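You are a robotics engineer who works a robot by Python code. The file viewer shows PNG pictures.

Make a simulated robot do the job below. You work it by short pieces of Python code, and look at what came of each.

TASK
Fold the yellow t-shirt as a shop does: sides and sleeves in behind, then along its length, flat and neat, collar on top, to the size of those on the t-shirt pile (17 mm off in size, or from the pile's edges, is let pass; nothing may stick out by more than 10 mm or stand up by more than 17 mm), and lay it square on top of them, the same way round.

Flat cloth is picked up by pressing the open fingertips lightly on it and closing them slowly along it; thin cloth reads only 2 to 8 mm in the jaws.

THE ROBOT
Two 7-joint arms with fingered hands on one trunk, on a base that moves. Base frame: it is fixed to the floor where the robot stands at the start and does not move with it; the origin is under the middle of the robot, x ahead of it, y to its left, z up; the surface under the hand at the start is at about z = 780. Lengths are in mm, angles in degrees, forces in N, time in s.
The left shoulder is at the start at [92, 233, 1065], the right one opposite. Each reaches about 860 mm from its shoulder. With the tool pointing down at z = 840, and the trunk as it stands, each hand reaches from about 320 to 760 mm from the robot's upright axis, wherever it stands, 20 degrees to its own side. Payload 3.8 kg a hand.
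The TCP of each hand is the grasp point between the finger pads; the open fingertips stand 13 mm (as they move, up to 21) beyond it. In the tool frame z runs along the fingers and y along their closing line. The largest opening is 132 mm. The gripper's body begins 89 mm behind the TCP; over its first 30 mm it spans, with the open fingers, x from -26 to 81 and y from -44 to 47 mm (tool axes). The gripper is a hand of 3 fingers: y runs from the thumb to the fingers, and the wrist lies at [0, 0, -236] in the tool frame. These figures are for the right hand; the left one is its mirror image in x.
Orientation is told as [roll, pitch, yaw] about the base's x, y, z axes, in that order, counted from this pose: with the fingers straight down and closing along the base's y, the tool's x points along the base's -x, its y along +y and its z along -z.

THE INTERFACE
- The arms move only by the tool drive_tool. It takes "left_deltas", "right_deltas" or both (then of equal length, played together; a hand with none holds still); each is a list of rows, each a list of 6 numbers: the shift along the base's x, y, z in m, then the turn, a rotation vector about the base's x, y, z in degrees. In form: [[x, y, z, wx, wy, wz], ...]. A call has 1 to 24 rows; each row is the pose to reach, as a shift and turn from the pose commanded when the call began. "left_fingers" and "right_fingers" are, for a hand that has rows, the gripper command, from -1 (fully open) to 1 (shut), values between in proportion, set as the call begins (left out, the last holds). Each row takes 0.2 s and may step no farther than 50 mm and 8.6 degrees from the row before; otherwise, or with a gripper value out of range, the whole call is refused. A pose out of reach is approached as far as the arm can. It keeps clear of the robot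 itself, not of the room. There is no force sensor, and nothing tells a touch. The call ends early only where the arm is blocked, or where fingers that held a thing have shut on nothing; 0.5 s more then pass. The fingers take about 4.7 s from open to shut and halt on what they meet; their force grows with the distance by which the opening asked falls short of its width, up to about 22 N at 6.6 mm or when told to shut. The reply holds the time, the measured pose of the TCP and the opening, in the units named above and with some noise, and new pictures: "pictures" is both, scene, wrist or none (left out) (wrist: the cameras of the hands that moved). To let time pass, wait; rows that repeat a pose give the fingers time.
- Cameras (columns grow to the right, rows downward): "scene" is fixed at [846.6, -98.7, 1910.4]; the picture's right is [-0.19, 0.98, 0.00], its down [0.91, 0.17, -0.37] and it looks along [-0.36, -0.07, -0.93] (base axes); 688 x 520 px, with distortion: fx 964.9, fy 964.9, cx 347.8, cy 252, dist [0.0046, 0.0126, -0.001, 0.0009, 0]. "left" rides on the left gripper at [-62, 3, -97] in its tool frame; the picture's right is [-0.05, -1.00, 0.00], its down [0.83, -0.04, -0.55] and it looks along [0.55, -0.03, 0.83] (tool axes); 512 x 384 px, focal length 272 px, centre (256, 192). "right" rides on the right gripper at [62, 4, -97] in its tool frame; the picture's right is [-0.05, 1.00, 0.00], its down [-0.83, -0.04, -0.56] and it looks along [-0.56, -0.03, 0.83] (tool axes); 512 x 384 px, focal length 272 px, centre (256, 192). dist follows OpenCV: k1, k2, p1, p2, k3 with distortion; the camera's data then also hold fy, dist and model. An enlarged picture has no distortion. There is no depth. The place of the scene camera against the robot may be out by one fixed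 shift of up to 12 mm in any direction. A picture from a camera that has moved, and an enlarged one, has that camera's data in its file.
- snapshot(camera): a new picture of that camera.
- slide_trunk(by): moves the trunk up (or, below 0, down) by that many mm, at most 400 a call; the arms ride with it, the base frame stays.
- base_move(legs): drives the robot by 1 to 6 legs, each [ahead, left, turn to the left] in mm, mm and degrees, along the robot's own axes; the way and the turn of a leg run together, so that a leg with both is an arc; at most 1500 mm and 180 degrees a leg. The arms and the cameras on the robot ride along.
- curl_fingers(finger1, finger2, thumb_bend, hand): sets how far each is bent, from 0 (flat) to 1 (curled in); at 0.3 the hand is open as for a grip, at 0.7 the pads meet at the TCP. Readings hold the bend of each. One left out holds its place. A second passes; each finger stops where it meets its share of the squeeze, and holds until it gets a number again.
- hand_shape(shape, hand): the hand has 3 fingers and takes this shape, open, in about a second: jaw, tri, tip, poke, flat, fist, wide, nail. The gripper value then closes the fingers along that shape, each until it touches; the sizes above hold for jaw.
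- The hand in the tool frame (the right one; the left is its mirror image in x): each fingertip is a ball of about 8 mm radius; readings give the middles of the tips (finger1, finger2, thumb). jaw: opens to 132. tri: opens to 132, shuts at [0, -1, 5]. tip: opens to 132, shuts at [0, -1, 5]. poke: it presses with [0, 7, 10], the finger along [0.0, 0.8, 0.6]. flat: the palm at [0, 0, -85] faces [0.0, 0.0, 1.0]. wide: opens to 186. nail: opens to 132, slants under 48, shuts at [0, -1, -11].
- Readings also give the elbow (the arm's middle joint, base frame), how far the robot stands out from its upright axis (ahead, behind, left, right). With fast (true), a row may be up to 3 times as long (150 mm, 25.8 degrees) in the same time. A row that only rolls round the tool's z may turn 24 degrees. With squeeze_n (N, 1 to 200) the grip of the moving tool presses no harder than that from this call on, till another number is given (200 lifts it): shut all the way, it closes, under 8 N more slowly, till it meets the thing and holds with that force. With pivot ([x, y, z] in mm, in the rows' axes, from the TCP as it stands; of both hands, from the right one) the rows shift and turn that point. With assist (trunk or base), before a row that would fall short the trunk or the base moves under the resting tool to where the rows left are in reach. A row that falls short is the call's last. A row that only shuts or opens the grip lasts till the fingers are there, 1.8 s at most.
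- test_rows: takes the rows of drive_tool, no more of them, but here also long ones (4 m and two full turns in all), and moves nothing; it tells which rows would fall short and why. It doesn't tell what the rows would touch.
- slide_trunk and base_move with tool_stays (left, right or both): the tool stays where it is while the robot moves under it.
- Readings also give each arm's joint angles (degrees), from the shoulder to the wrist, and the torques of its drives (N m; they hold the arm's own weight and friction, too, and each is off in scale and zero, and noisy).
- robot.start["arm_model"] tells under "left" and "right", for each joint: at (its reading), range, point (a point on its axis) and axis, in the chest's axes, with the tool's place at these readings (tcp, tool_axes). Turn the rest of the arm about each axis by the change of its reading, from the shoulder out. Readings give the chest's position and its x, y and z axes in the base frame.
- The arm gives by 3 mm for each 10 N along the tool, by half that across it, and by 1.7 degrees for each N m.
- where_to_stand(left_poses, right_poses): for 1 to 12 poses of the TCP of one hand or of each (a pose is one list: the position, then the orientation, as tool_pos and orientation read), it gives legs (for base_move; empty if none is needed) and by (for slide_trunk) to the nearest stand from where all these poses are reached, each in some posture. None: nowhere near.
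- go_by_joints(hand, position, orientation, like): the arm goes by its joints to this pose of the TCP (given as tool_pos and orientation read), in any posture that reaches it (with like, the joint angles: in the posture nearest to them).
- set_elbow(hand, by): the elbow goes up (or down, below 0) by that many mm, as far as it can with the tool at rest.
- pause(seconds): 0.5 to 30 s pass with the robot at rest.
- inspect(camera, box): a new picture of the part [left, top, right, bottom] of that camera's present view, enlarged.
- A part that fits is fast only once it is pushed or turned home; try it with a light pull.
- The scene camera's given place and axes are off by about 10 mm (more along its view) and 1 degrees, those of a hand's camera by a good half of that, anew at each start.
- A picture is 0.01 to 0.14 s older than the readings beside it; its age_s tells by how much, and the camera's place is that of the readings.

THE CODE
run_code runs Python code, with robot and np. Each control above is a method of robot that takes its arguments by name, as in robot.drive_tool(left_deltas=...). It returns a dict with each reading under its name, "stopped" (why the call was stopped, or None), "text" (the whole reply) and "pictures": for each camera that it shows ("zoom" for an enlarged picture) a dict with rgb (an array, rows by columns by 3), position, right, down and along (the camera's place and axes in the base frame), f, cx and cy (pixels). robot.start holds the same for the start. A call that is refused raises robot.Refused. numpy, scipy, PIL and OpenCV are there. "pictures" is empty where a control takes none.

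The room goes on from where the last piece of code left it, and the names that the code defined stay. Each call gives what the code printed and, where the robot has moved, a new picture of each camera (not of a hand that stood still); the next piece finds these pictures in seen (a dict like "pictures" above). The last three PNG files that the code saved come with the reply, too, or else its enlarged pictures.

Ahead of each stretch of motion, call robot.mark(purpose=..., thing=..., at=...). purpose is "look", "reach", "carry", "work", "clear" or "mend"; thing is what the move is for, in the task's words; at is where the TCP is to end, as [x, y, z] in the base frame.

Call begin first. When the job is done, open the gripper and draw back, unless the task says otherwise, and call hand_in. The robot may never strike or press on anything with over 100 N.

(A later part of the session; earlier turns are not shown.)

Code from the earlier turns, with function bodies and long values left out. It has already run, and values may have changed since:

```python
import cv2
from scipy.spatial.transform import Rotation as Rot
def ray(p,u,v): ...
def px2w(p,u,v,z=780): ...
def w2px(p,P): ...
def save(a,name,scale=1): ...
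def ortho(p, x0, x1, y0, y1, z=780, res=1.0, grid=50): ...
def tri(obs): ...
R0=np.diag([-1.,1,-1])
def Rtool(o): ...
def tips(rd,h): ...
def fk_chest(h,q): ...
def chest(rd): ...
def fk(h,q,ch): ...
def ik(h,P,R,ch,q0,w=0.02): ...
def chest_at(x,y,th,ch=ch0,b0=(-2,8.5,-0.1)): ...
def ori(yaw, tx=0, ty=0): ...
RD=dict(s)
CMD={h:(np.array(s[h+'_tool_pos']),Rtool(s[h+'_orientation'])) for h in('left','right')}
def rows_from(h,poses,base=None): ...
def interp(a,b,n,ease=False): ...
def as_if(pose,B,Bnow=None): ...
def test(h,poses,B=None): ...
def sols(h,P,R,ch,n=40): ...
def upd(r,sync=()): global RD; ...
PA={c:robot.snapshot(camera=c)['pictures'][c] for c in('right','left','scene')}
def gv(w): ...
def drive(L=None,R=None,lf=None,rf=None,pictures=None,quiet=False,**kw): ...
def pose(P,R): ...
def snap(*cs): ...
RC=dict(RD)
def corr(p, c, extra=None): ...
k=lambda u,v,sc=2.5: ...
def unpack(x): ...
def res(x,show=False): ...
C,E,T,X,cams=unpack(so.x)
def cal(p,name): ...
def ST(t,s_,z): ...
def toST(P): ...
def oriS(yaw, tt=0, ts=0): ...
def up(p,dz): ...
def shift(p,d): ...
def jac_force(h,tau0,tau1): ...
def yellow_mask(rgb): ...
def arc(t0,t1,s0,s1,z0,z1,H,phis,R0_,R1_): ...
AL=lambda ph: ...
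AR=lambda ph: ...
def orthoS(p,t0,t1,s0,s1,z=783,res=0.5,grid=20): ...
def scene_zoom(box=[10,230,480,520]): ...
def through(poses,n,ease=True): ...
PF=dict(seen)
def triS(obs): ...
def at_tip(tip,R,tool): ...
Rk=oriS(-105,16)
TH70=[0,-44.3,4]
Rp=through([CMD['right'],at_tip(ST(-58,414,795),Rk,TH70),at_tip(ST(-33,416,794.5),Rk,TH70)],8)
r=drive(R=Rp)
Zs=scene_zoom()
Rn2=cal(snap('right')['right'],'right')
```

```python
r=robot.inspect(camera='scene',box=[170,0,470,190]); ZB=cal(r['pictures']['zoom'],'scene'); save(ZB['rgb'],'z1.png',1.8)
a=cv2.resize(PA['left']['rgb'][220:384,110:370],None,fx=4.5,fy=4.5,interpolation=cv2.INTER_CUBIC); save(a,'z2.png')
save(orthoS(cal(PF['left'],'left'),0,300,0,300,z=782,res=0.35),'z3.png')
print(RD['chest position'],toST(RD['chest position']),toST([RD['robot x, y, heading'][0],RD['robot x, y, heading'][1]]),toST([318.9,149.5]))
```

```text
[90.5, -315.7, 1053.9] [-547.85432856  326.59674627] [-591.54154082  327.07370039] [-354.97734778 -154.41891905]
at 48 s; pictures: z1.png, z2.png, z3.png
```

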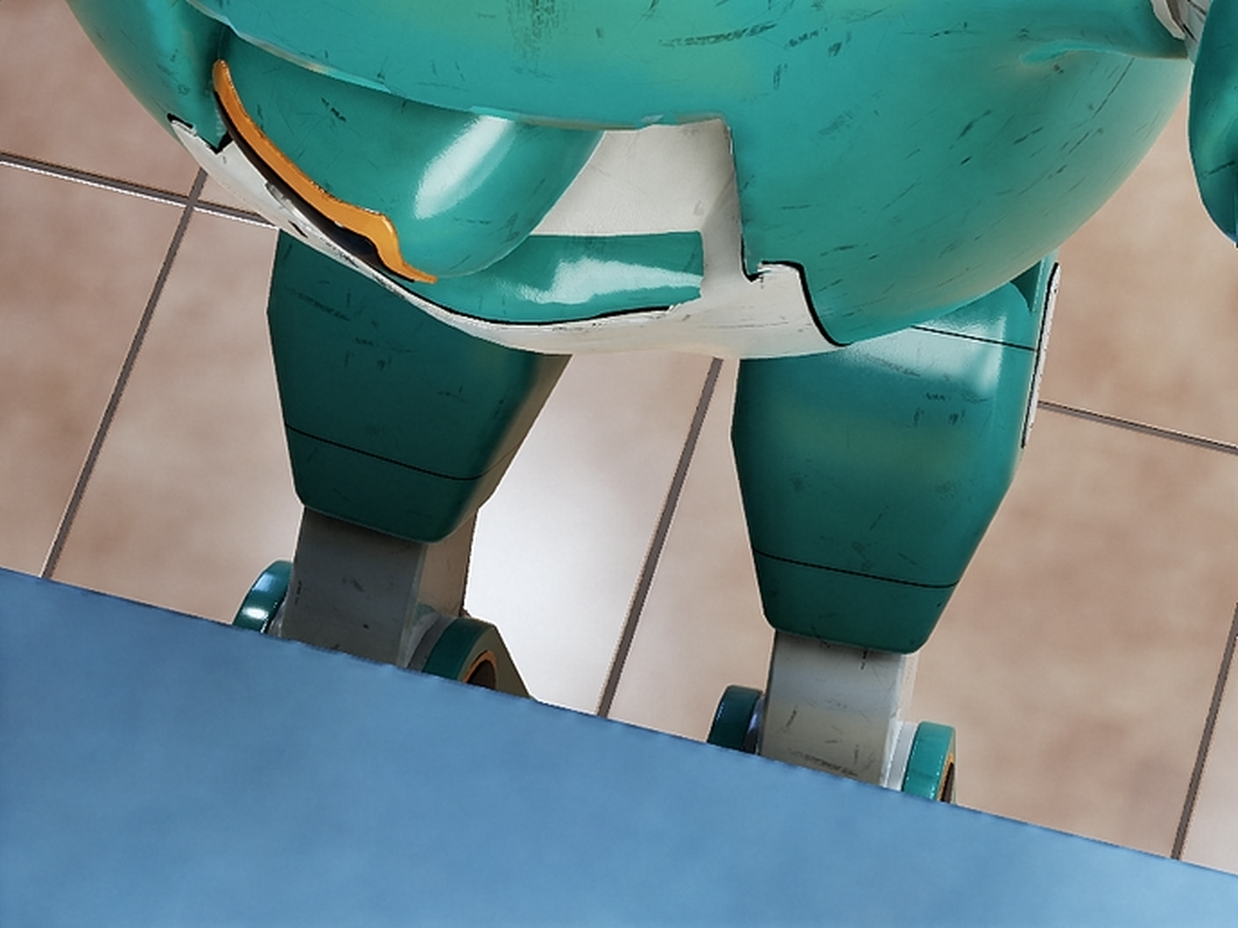

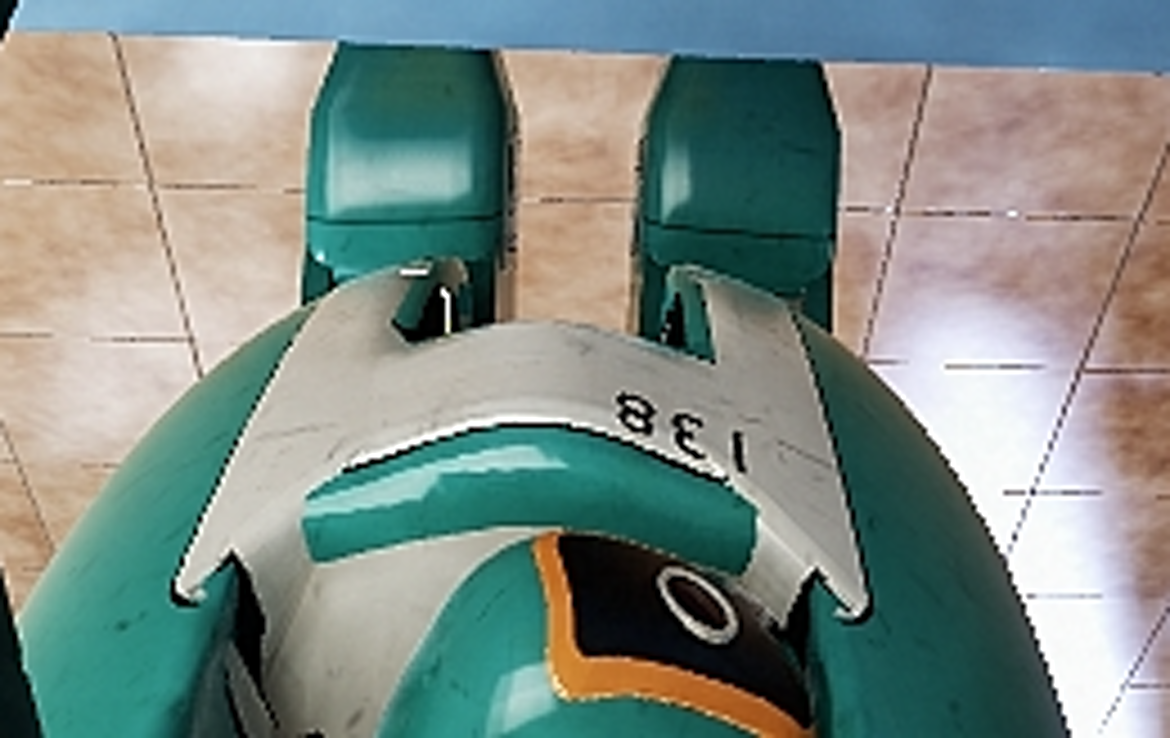

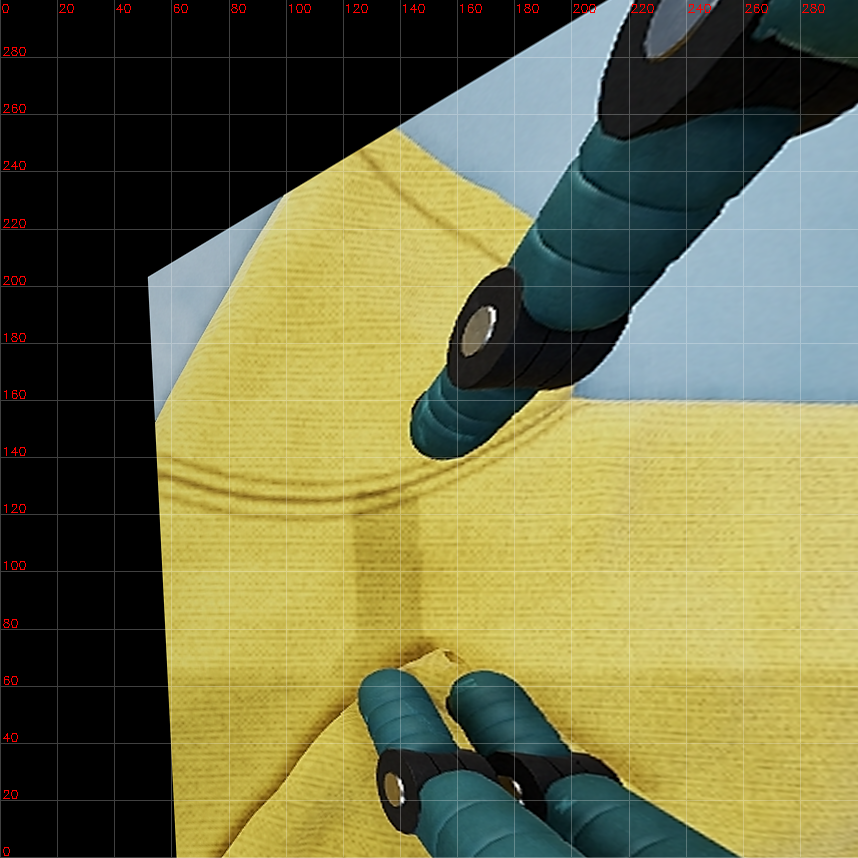

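```python
kk=lambda u,v:(110+(u+.5)/4.5-.5,220+(v+.5)/4.5-.5)
L1=cams['L1']
for n,a,b in(('plate top corner',(797,268),(180,597)),('notch',(750,277),(232,555)),('collar corner',(700,232),(312,562)),('collar corner2',(698,298),(302,500)),('thigh line',(1035,349),(306,217)),('R plate corner',(172,120),(865,610))):
    print(n,triS([(ZB,*k(*a,1.8)),(L1,*kk(*b))]))
for u,v in((430,260),(690,265),(540,322),(540,425)):
    print([np.r_[toST(px2w(L1,*kk(u,v),z)),z].round(0).tolist() for z in(900,850,800)])
def base_from_ST(t,s_,hd): p=ST(t,s_,0); return (p[0],p[1],hd)
for bt,hd in((-520,-4.3),(-500,-4.3),(-520,-14),(-505,-14),(-490,-14),(-505,-10)):
  for bs in (250,290):
    B=base_from_ST(bt,bs,hd); ch=chest_at(*B,ch=chest(RD),b0=RD['robot x, y, heading'])
    o=[]
    for h,P,R_ in(('left',ST(228,150,796),oriS(90)),('right',ST(146,425,794),oriS(-90))):
        q,e,ea=ik(h,P,R_,ch,np.array(RD[h+'_joint angles'])); o.append((h,round(e,1),round(ea,1),round(q[3])))
    print(bt,bs,hd,o)
```

```text
plate top corner (array([-457.4,  228.8,  896. ]), [[-1.3, -1.6], [-0.6, -0.6]])
notch (array([-455.8,  242. ,  885.8]), [[0.6, 0.8], [0.3, 0.3]])
collar corner (array([-471.5,  262. ,  879.2]), [[0.9, 0.9], [0.4, 0.3]])
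collar corner2 (array([-454.7,  258.1,  869.5]), [[0.5, 0.6], [0.2, 0.2]])
thigh line (array([-633.6,  176.8,  607.6]), [[-1.4, -2.3], [-0.5, -0.5]])
R plate corner (array([-456.3,  425.5,  895.3]), [[0.9, 0.3], [0.4, 0.1]])
[[-304.0, 308.0, 900.0], [-367.0, 297.0, 850.0], [-429.0, 286.0, 800.0]]
[[-303.0, 363.0, 900.0], [-365.0, 369.0, 850.0], [-426.0, 374.0, 800.0]]
[[-324.0, 331.0, 900.0], [-392.0, 328.0, 850.0], [-460.0, 324.0, 800.0]]
[[-363.0, 332.0, 900.0], [-442.0, 328.0, 850.0], [-521.0, 324.0, 800.0]]
-520 250 -4.3 [('left', np.float64(17.0), np.float64(7.7), 11), ('right', np.float64(0.0), np.float64(0.0), 54)]
-520 290 -4.3 [('left', np.float64(14.6), np.float64(6.6), 11), ('right', np.float64(0.0), np.float64(0.0), 51)]
-500 250 -4.3 [('left', np.float64(10.1), np.float64(4.6), 11), ('right', np.float64(0.0), np.float64(0.0), 63)]
-500 290 -4.3 [('left', np.float64(7.6), np.float64(3.5), 11), ('right', np.float64(0.0), np.float64(0.0), 61)]
-520 250 -14 [('left', np.float64(2.6), np.float64(1.2), 11), ('right', np.float64(0.1), np.float64(0.0), 21)]
-520 290 -14 [('left', np.float64(0.5), np.float64(0.2), 12), ('right', np.float64(1.3), np.float64(0.6), 12)]
-505 250 -14 [('left', np.float64(0.0), np.float64(0.0), 28), ('right', np.float64(0.0), np.float64(0.0), 38)]
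-505 290 -14 [('left', np.float64(0.0), np.float64(0.0), 35), ('right', np.float64(0.0), np.float64(0.0), 33)]
-490 250 -14 [('left', np.float64(0.0), np.float64(0.0), 41), ('right', np.float64(0.0), np.float64(0.0), 48)]
-490 290 -14 [('left', np.float64(0.0), np.float64(0.0), 46), ('right', np.float64(0.0), np.float64(0.0), 44)]
-505 250 -10 [('left', np.float64(3.3), np.float64(1.5), 11), ('right', np.float64(0.0), np.float64(0.0), 49)]
-505 290 -10 [('left', np.float64(1.0), np.float64(0.4), 11), ('right', np.float64(0.0), np.float64(0.0), 46)]
at 48 s; pictures: none, as the robot has not moved
```

```python
def eul(R): return Rot.from_matrix(R@R0.T).as_euler('xyz',degrees=True)
def plist(p): return [float(x) for x in np.r_[p[0],eul(p[1])].round(1)]
for tl in (190,210,228,250,300):
    r=robot.where_to_stand(left_poses=[plist(pose(ST(tl,150,796),oriS(90)))],right_poses=[plist(pose(ST(146,425,794),oriS(-90)))])
    print(tl,r['text'].replace('\n',' '))
for tl in (228,260,300,400):
    r=robot.where_to_stand(left_poses=[plist(pose(ST(tl,150,796),oriS(90)))])
    print('L only',tl,r['text'].replace('\n',' '))
for tl in (130,140,150,160,170,180):
    print(tl,test('left',[pose(ST(tl,150,796),oriS(90))]).split('\n')[0][:230])
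```

```text
190 legs: [[150.0, 0.0, 0.0]] by: 0.0
210 legs: [[150.0, 75.0, 0.0]] by: 0.0
228 legs: [[150.0, 0.0, 0.0]] by: 0.0
250 legs: [[150.0, 75.0, 0.0], [0.0, 0.0, -15.0]] by: 0.0
300 legs: None by: None
L only 228 legs: [[150.0, -150.0, 0.0], [0.0, 0.0, -30.0]] by: 0.0
L only 260 legs: [[150.0, -150.0, 0.0], [0.0, 0.0, -30.0]] by: 0.0
L only 300 legs: [[150.0, -150.0, 0.0], [0.0, 0.0, -30.0]] by: 0.0
L only 400 legs: None by: None
130 left hand would fall short: row 1 (row 1: the arm is stretched; short by 11.0 mm and 1.0 degrees; the last pose is in reach with the trunk moved by -50.0 mm; with assist the robot looks for a place from which the rows are in reach
140 left hand would fall short: row 1 (row 1: the arm is stretched; short by 20.0 mm and 1.0 degrees; the last pose is in reach with the trunk moved by -200.0 mm; with assist the robot looks for a place from which the rows are in reac
150 left hand would fall short: row 1 (row 1: the arm is stretched; short by 30.0 mm and 1.0 degrees; no clear posture reaches the last pose from here; it does with the base 100.0 mm ahead and 0.0 to the left; it does with the tool tu
160 left hand would fall short: row 1 (row 1: the arm is stretched; short by 39.0 mm and 2.0 degrees; no clear posture reaches the last pose from here; it does with the base 100.0 mm ahead and 0.0 to the left; it does with the tool tu
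170 left hand would fall short: row 1 (row 1: the arm is stretched; short by 47.0 mm and 1.0 degrees; no clear posture reaches the last pose from here; it does with the base 100.0 mm ahead and 0.0 to the left; it does with the tool tu
180 left hand would fall short: row 1 (row 1: the arm is stretched; short by 58.0 mm and 1.0 degrees; no clear posture reaches the last pose from here; it does with the base 100.0 mm ahead and 0.0 to the left and the trunk moved by -1
at 48 s; pictures: scene
```

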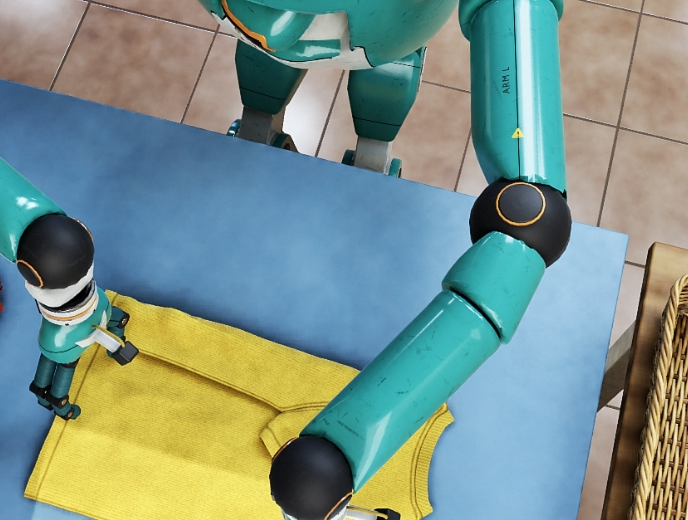

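```python
robot.mark(purpose='reach',thing='yellow t-shirt, far sleeve and hem corner',at=ST(235,145,800).round().tolist())
r=robot.slide_trunk(by=60); upd(r,('left','right')); print(r['text'])
Zs=scene_zoom(); save(orthoS(Zs,-180,180,-30,490,res=0.42,z=788),'o_scene.png')
```

```text
time_s: 49.4
left_tool_pos: [746.8, -164.3, 888.4]
left_orientation: [-2.9, 0.2, 85.6]
left_grip_width: 50.7
left_shape: jaw
left_bend: [0.55, 0.55, 0.55]
left_fingertips: [[-12.4, 33.0, 4.8], [11.9, 33.0, 5.1], [0.3, -33.5, 3.6]]
left_joint angles: [107.6, 38.9, -77.7, 39.5, -86.8, 85.6, 23.7]
left_joint torques: [12.2, 7.94, 3.75, 1.87, -0.02, 0.01, 0.01]
left_elbow: [457.9, -49.0, 1130.8]
right_tool_pos: [636.4, -458.7, 867.9]
right_orientation: [15.1, 4.1, -109.0]
right_grip_width: 69.4
right_shape: jaw
right_bend: [0.49, 0.49, 0.49]
right_fingertips: [[11.7, 42.9, 4.5], [-11.5, 42.5, 4.7], [-0.2, -44.3, 4.0]]
right_joint angles: [87.2, 41.5, -51.3, 89.0, 60.6, -94.2, 73.9]
right_joint torques: [20.36, 7.35, 6.0, 2.22, -0.08, -0.08, 0.05]
right_elbow: [385.9, -682.0, 1041.1]
trunk travel left (down, up): [-414.0, 67.0]
robot x, y, heading: [46.9, -312.9, -4.3]
stands out: [760.0, 280.0, 360.0, 420.0]
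chest position: [73.2, -314.5, 1117.0]
chest axes: [[0.9263, -0.07, -0.3702], [0.0753, 0.9972, 0.0], [0.3691, -0.0278, 0.929]]
at 49 s; pictures: scene, right, left, o_scene.png
```

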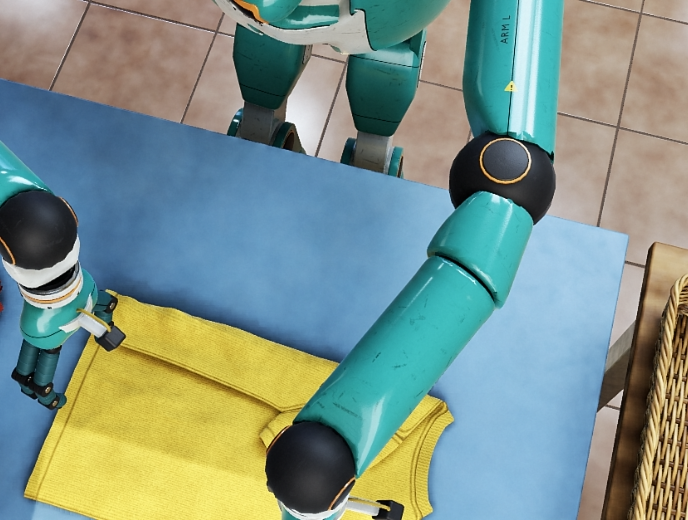

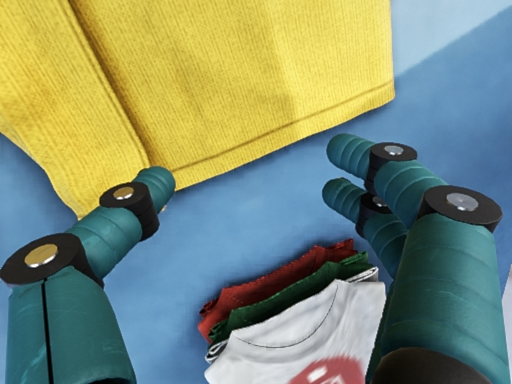

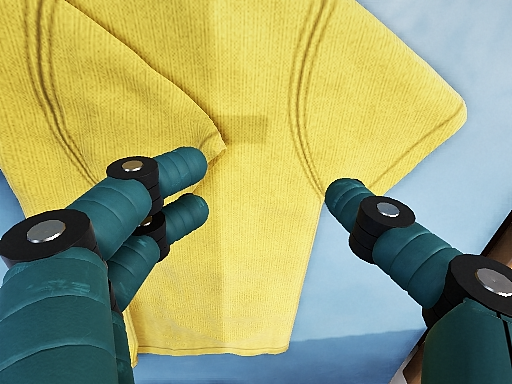

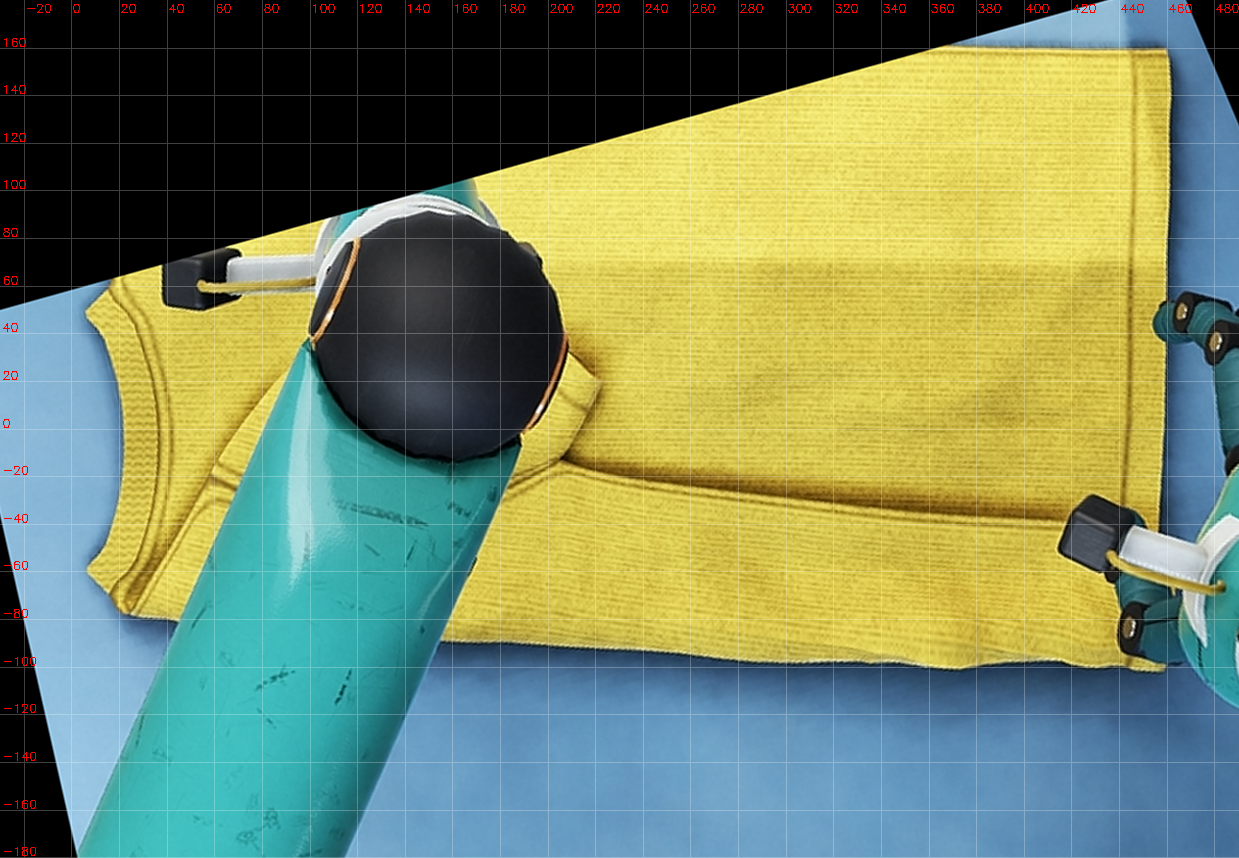

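```python
PG=snap('left','right')
Rk2=oriS(90,-3.5)
tg=pose(ST(-5,72,797),Rk2)
robot.mark(purpose='mend',thing='yellow t-shirt, near fold at the shoulder',at=tg[0].round().tolist())
Lp=through([CMD['left'],pose(ST(10,78,835),Rk2),pose(ST(-5,72,806),Rk2)],10)+interp(pose(ST(-5,72,806),Rk2),tg,3)
r=drive(L=Lp)
save(orthoS(cal(snap('left')['left'],'left'),-120,100,0,220,z=785,res=0.3),'z1.png')
save(orthoS(cal(PG['left'],'left'),-120,280,0,300,z=783,res=0.4),'z2.png')
```

```text
left t 52.2 pos [650.9, -102.0, 799.1] err [-0.   0.5  2.1] ori [3.5, -0.4, 85.6] w 50.7 tips [[-12.4, 33.0, 4.8], [11.9, 33.0, 5.1], [0.3, -33.5, 3.6]] 
   q [95.0, 56.6, -78.9, 71.9, -87.2, 80.5, 35.8] tau [10.33, 8.45, 5.0, 1.9, 0.01, 0.09, 0.01]
at 52 s; pictures: scene, left, z1.png, z2.png
```

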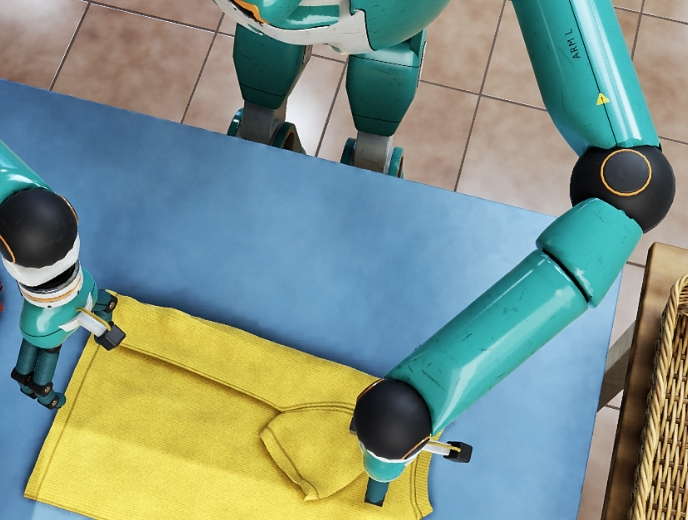

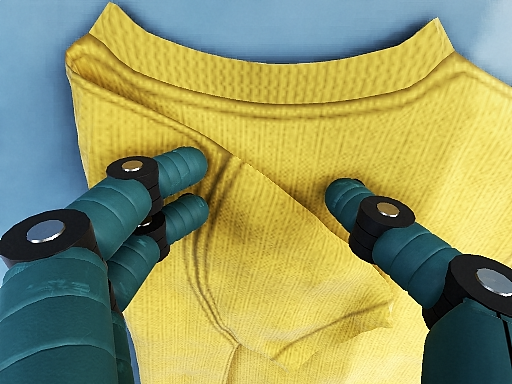

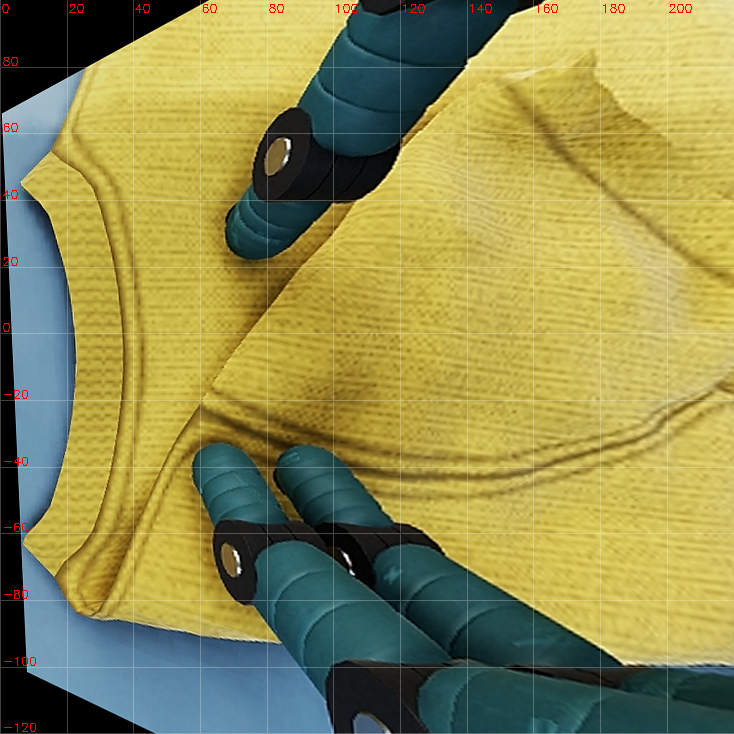

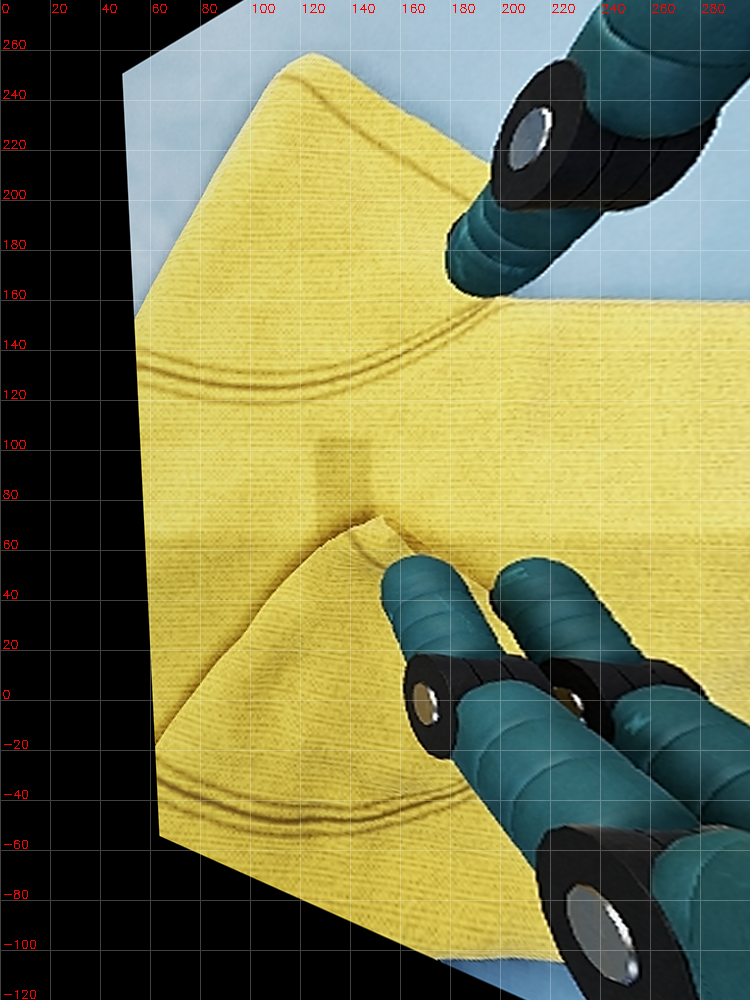

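```python
b=pose(ST(-18,71,797.8),Rk2)
r=drive(L=interp(CMD['left'],b,4),lf=gv(76))
save(orthoS(cal(snap('left')['left'],'left'),-120,100,0,220,z=785,res=0.3),'z1.png')
Zs=scene_zoom(); save(orthoS(Zs,-180,180,-30,490,res=0.42,z=788),'o_scene.png')
```

```text
left t 53.5 pos [638.3, -100.0, 799.6] err [0.3 0.6 1.8] ori [3.4, -0.4, 85.6] w 77.2 tips [[-12.8, 45.0, 4.9], [11.9, 45.5, 5.3], [0.5, -49.3, 4.1]] 
   q [94.5, 58.8, -78.8, 76.4, -87.5, 80.0, 38.0] tau [10.39, 8.91, 4.53, 1.78, 0.16, 0.19, -0.07]
at 54 s; pictures: scene, left, z1.png, o_scene.png
```

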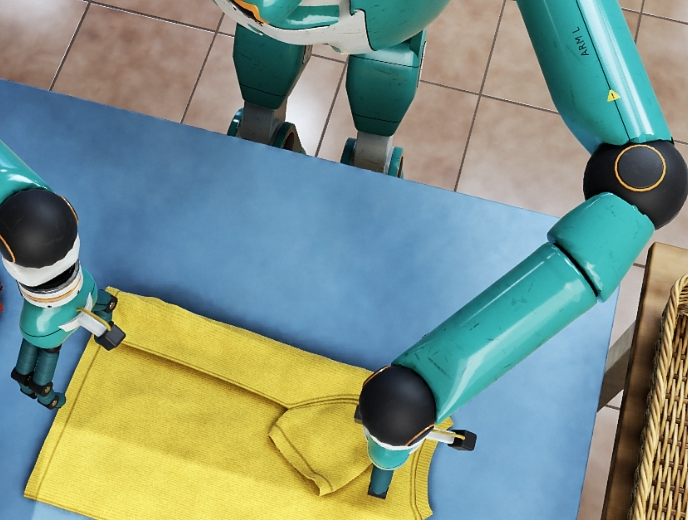

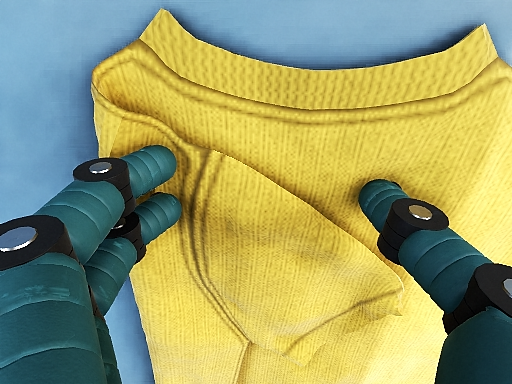

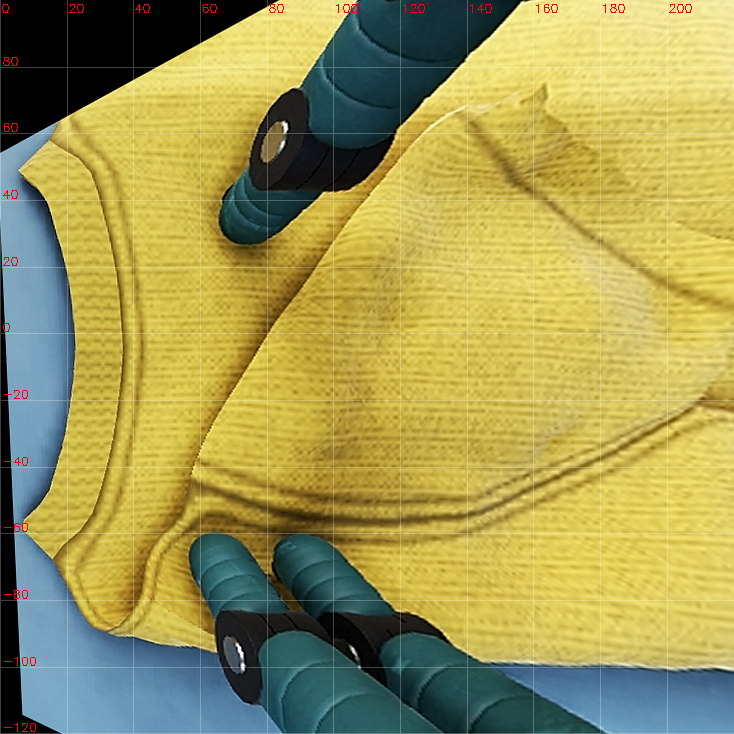

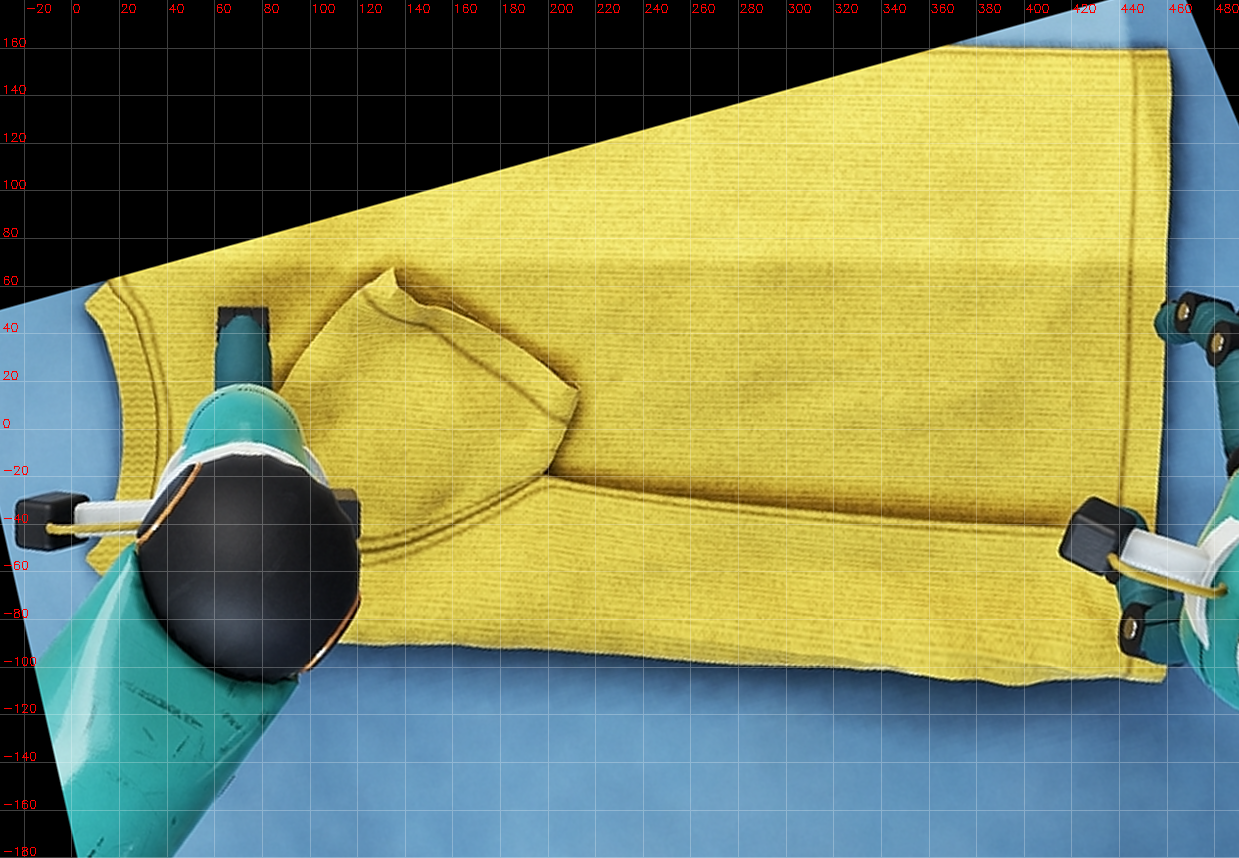

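```python
chn=chest(RD); print(chn[0])
for bt,hd in((-470,-4.3),(-450,-4.3),(-480,-14),(-465,-14),(-450,-14),(-465,-10),(-450,-10)):
  for bs in (280,327):
    B=base_from_ST(bt,bs,hd); ch=chest_at(*B,ch=chn,b0=RD['robot x, y, heading'])
    o=[]
    for h,P,R_ in(('left',ST(243,124,796),oriS(90)),('right',ST(143,428,794),oriS(-90)),('left',ST(-70,130,805),oriS(90,-10)),('right',ST(0,428,805),oriS(-90,-10))):
        q,e,ea=ik(h,P,R_,ch,np.array(RD[h+'_joint angles'])); o.append((h[0],float(round(e,1)),round(q[3])))
    print(bt,bs,hd,o)
# where the plate's lower tips are now
c0=chest(RC); tipw=ST(-445,285,785); loc=c0[1].T@(tipw-c0[0]); now=chn[0]+chn[1]@loc; print(toST(now),now[2])
```

```text
[  72.7 -314.5 1117. ]
-470 280 -4.3 [('l', 10.6, 11), ('r', 0.0, 64), ('l', 0.0, 114), ('r', 0.0, 96)]
-470 327 -4.3 [('l', 9.1, 11), ('r', 0.0, 60), ('l', 0.0, 115), ('r', 0.0, 93)]
-450 280 -4.3 [('l', 3.6, 11), ('r', 0.0, 71), ('l', 0.0, 118), ('r', 0.0, 101)]
-450 327 -4.3 [('l', 2.1, 11), ('r', 0.0, 68), ('l', 0.0, 120), ('r', 0.0, 98)]
-480 280 -14 [('l', 0.1, 16), ('r', 0.0, 37), ('l', 0.0, 121), ('r', 0.0, 82)]
-480 327 -14 [('l', 0.1, 23), ('r', 0.1, 28), ('l', 0.0, 122), ('r', 0.0, 78)]
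-465 280 -14 [('l', 0.0, 36), ('r', 0.0, 47), ('l', 0.0, 124), ('r', 0.0, 86)]
-465 327 -14 [('l', 0.0, 39), ('r', 0.0, 41), ('l', 0.0, 125), ('r', 0.0, 83)]
-450 280 -14 [('l', 0.0, 46), ('r', 0.0, 55), ('l', 0.0, 127), ('r', 0.0, 90)]
-450 327 -14 [('l', 0.0, 48), ('r', 0.0, 50), ('l', 0.0, 129), ('r', 0.0, 87)]
-465 280 -10 [('l', 0.5, 13), ('r', 0.0, 56), ('l', 0.0, 120), ('r', 0.0, 91)]
-465 327 -10 [('l', 0.1, 21), ('r', 0.0, 51), ('l', 0.0, 122), ('r', 0.0, 88)]
-450 280 -10 [('l', 0.0, 35), ('r', 0.0, 62), ('l', 0.0, 123), ('r', 0.0, 95)]
-450 327 -10 [('l', 0.0, 38), ('r', 0.0, 58), ('l', 0.0, 125), ('r', 0.0, 92)]
[-430.93989433  284.9629682 ] 862.9105088207305
at 54 s; pictures: none, as the robot has not moved
```

```python
robot.mark(purpose='reach',thing='yellow t-shirt, far sleeve and hem corner',at=ST(240,124,800).round().tolist())
Lp=through([CMD['left'],pose(ST(-16,72,822),oriS(92,-2)),pose(ST(60,85,868),oriS(98.7,0))],9)
Rp=through([CMD['right'],pose(ST(10,405,868),oriS(-81.3,0))],9)
r=drive(L=Lp[:3],R=Rp[:3],rf=gv(26),quiet=True) if False else None
print(test('left',Lp).split('\n')[0],test('right',Rp).split('\n')[0])
r=drive(L=Lp,R=Rp,rf=gv(27))
r=robot.base_move(legs=[[128,70,-8.7]]); upd(r,('left','right')); print(r['text'])
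print(toST(RD['robot x, y, heading'][:2]),toST(RD['left_tool_pos']),toST(RD['right_tool_pos']))
PH=snap('left','right')
save(orthoS(cal(PH['left'],'left'),40,300,20,300,z=782,res=0.35),'z1.png')
save(orthoS(cal(PH['right'],'right'),-20,240,360,640,z=781,res=0.35),'z2.png')
```

```text
every row is in reach every row is in reach
left t 55.7 pos [715.4, -120.6, 869.6] err [ 0.6 -0.2  1.6] ori [0.2, -0.3, 94.5] w 76.4 tips [[-11.8, 46.2, 5.3], [11.9, 45.5, 5.3], [0.6, -48.2, 3.8]] 
   q [103.3, 48.2, -76.8, 52.8, -86.6, 86.5, 35.7] tau [12.3, 8.58, 4.13, 2.13, -0.04, 0.07, 0.0]
right t 55.7 pos [640.3, -434.3, 870.1] err [-0.6  1.4  2.1] ori [0.2, 0.0, -85.4] w 26.8 tips [[11.9, 20.4, 4.4], [-12.7, 21.1, 6.1], [0.1, -22.2, 4.2]] 
   q [95.4, 32.6, -53.4, 66.0, 72.4, -99.6, 40.5] tau [21.88, 6.96, 5.53, 1.67, -0.04, 0.02, 0.04]
time_s: 57.4
left_tool_pos: [872.2, -172.2, 869.2]
left_orientation: [0.1, -0.4, 85.9]
left_grip_width: 76.7
left_shape: jaw
left_bend: [0.47, 0.47, 0.47]
left_fingertips: [[-11.8, 46.2, 5.3], [11.9, 45.5, 5.3], [0.1, -47.4, 4.2]]
left_joint angles: [103.3, 48.5, -76.8, 53.4, -86.7, 86.4, 36.1]
left_joint torques: [11.69, 8.09, 4.65, 1.44, 0.04, 0.07, -0.06]
left_elbow: [625.7, -5.2, 1125.1]
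right_tool_pos: [751.6, -472.5, 869.4]
right_orientation: [0.2, 0.0, -94.2]
right_grip_width: 26.8
right_shape: jaw
right_bend: [0.62, 0.62, 0.62]
right_fingertips: [[11.9, 20.4, 4.4], [-12.7, 21.1, 6.1], [0.1, -22.2, 4.2]]
right_joint angles: [95.3, 32.7, -53.4, 66.1, 72.4, -99.5, 40.6]
right_joint torques: [22.6, 7.07, 5.13, 1.4, 0.06, -0.18, -0.01]
right_elbow: [496.0, -624.9, 1065.0]
trunk travel left (down, up): [-415.0, 67.0]
robot x, y, heading: [178.8, -263.0, -12.9]
stands out: [730.0, 280.0, 420.0, 360.0]
chest position: [208.5, -268.5, 1116.9]
chest axes: [[0.9053, -0.2077, -0.3705], [0.2235, 0.9747, -0.0004], [0.3612, -0.0824, 0.9288]]
[-463.75426017  267.42446816] [220.88584302 124.88980885] [123.14142758 433.38693891]
at 57 s; pictures: scene, right, left, z1.png, z2.png
```

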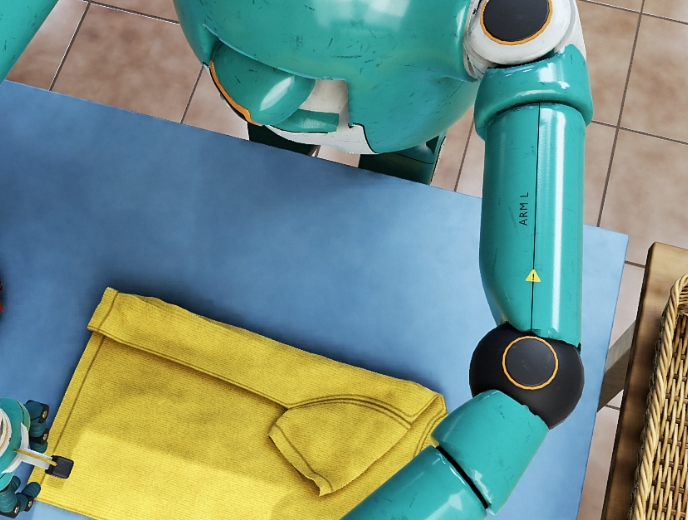

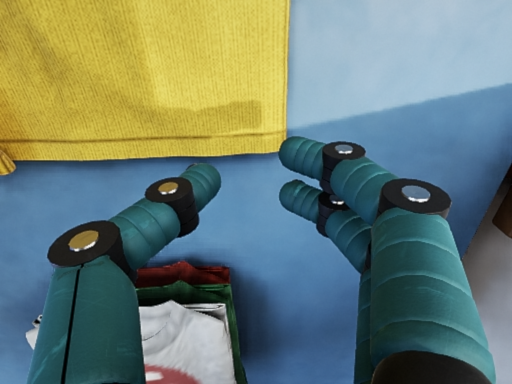

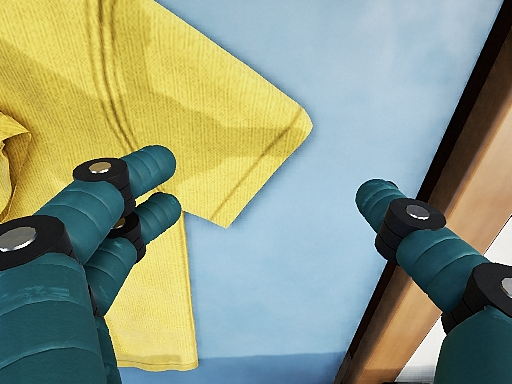

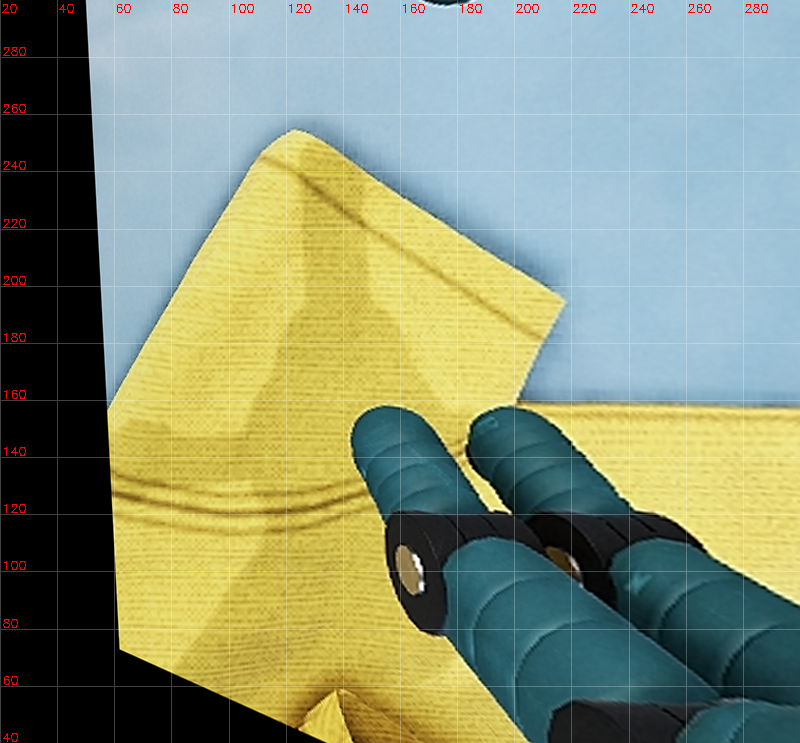

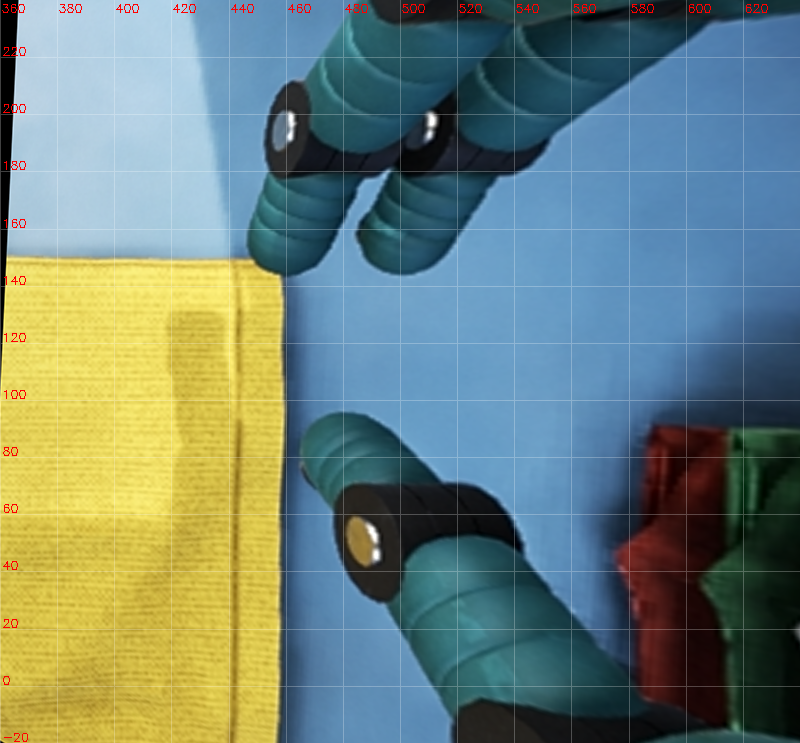

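```python
RL=oriS(90,-2.2); RR=oriS(-90,-0.7)
gl=pose(ST(228.5,125,796),RL); gr=pose(ST(127,430,794),RR)
Lp=interp(CMD['left'],up(gl,7),9,ease=True)+interp(up(gl,7),gl,3)
Rp=interp(CMD['right'],up(gr,7),9,ease=True)+interp(up(gr,7),gr,3)
print(test('left',Lp).split('\n')[0],test('right',Rp).split('\n')[0])
T0={h:RD[h+'_joint torques'] for h in CMD}
r=drive(L=Lp,R=Rp,lf=gv(27))
print(RD['chest position'])
```

```text
every row is in reach every row is in reach
left t 60.2 pos [879.7, -173.2, 798.2] err [-0.1 -0.3  2.2] ori [2.1, 0.2, 85.9] w 26.8 tips [[-11.8, 20.5, 4.7], [11.5, 21.0, 4.7], [-0.8, -22.1, 4.2]] 
   q [98.3, 40.7, -77.4, 39.9, -86.8, 81.9, 28.7] tau [10.83, 7.74, 2.75, 2.41, 0.1, 0.1, -0.03]
right t 60.2 pos [755.3, -469.7, 794.3] err [-0.4 -0.3  0.3] ori [-0.2, -0.1, -94.2] w 26.8 tips [[11.9, 20.4, 4.4], [-12.7, 21.1, 6.1], [0.1, -22.2, 4.2]] 
   q [90.4, 28.6, -55.6, 60.1, 68.2, -92.6, 37.6] tau [22.04, 6.51, 4.76, 2.3, 0.04, -0.04, 0.05]
[207.9, -268.6, 1116.9]
at 60 s; pictures: scene, right, left
```

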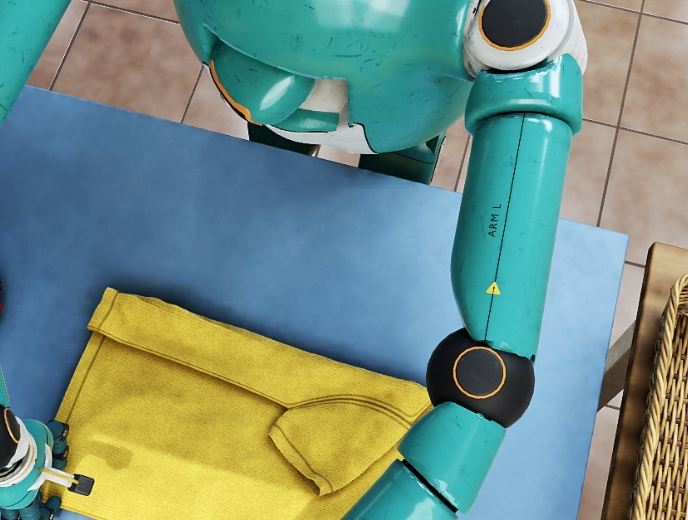

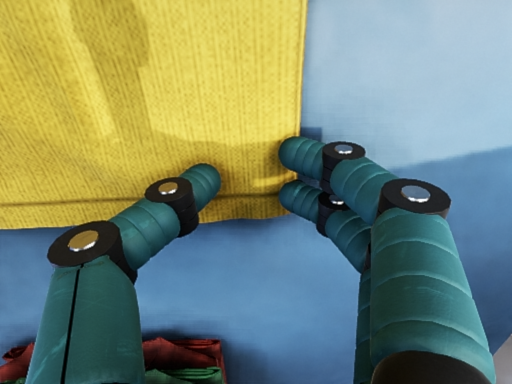

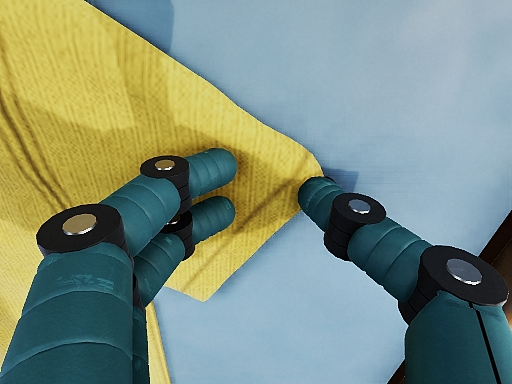

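```python
gr=pose(ST(125.5,430,791),RR)
r=drive(R=interp(CMD['right'],gr,2))
if RD['right_tool_pos'][2]-791>1.0:
    robot.mark(purpose='work',thing='yellow t-shirt, pinch far sleeve and side seam',at=ST(214,125,797).round().tolist())
    bl=pose(ST(214,125,796),RL); br=pose(ST(112.5,430,790.7),RR)
    r=drive(L=interp(CMD['left'],bl,4)+[bl]*2,R=interp(CMD['right'],br,4)+[br]*2,lf=1,rf=1)
    PI=snap('left','right'); save(np.hstack([PI['left']['rgb'][60:320,130:400],PI['right']['rgb'][60:320,130:400]]),'z1.png',2.4)
```

```text
right t 60.9 pos [754.0, -469.7, 792.8] err [-0.2 -0.4  1.8] ori [-0.7, -0.2, -94.2] w 26.8 tips [[11.9, 20.4, 4.4], [-12.7, 21.1, 6.1], [0.1, -22.2, 4.2]] 
   q [90.4, 28.4, -55.7, 59.7, 68.3, -92.9, 37.4] tau [21.31, 5.63, 4.05, 1.33, 0.03, -0.36, -0.07]
left t 62.6 pos [864.3, -172.3, 798.8] err [-1.  -0.5  2.8] ori [2.3, 0.2, 85.9] w 0.0 tips [[-11.8, 7.3, 6.7], [12.4, 5.2, 6.2], [-0.3, -6.7, 6.2]] 
   q [97.4, 44.5, -77.5, 48.7, -87.1, 81.6, 33.6] tau [9.48, 7.47, 2.81, 1.84, -0.05, -0.07, -0.06]
right t 62.6 pos [740.7, -468.1, 794.0] err [-0.5  0.2  3.3] ori [-0.6, -0.2, -94.3] w 0.0 tips [[12.0, 7.1, 6.6], [-12.1, 6.6, 6.1], [-0.3, -9.0, 4.8]] 
   q [88.8, 30.2, -55.3, 65.1, 68.2, -93.9, 40.3] tau [17.62, 6.08, 3.64, 1.37, 0.14, -0.3, -0.06]
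at 63 s; pictures: scene, right, left, z1.png
```

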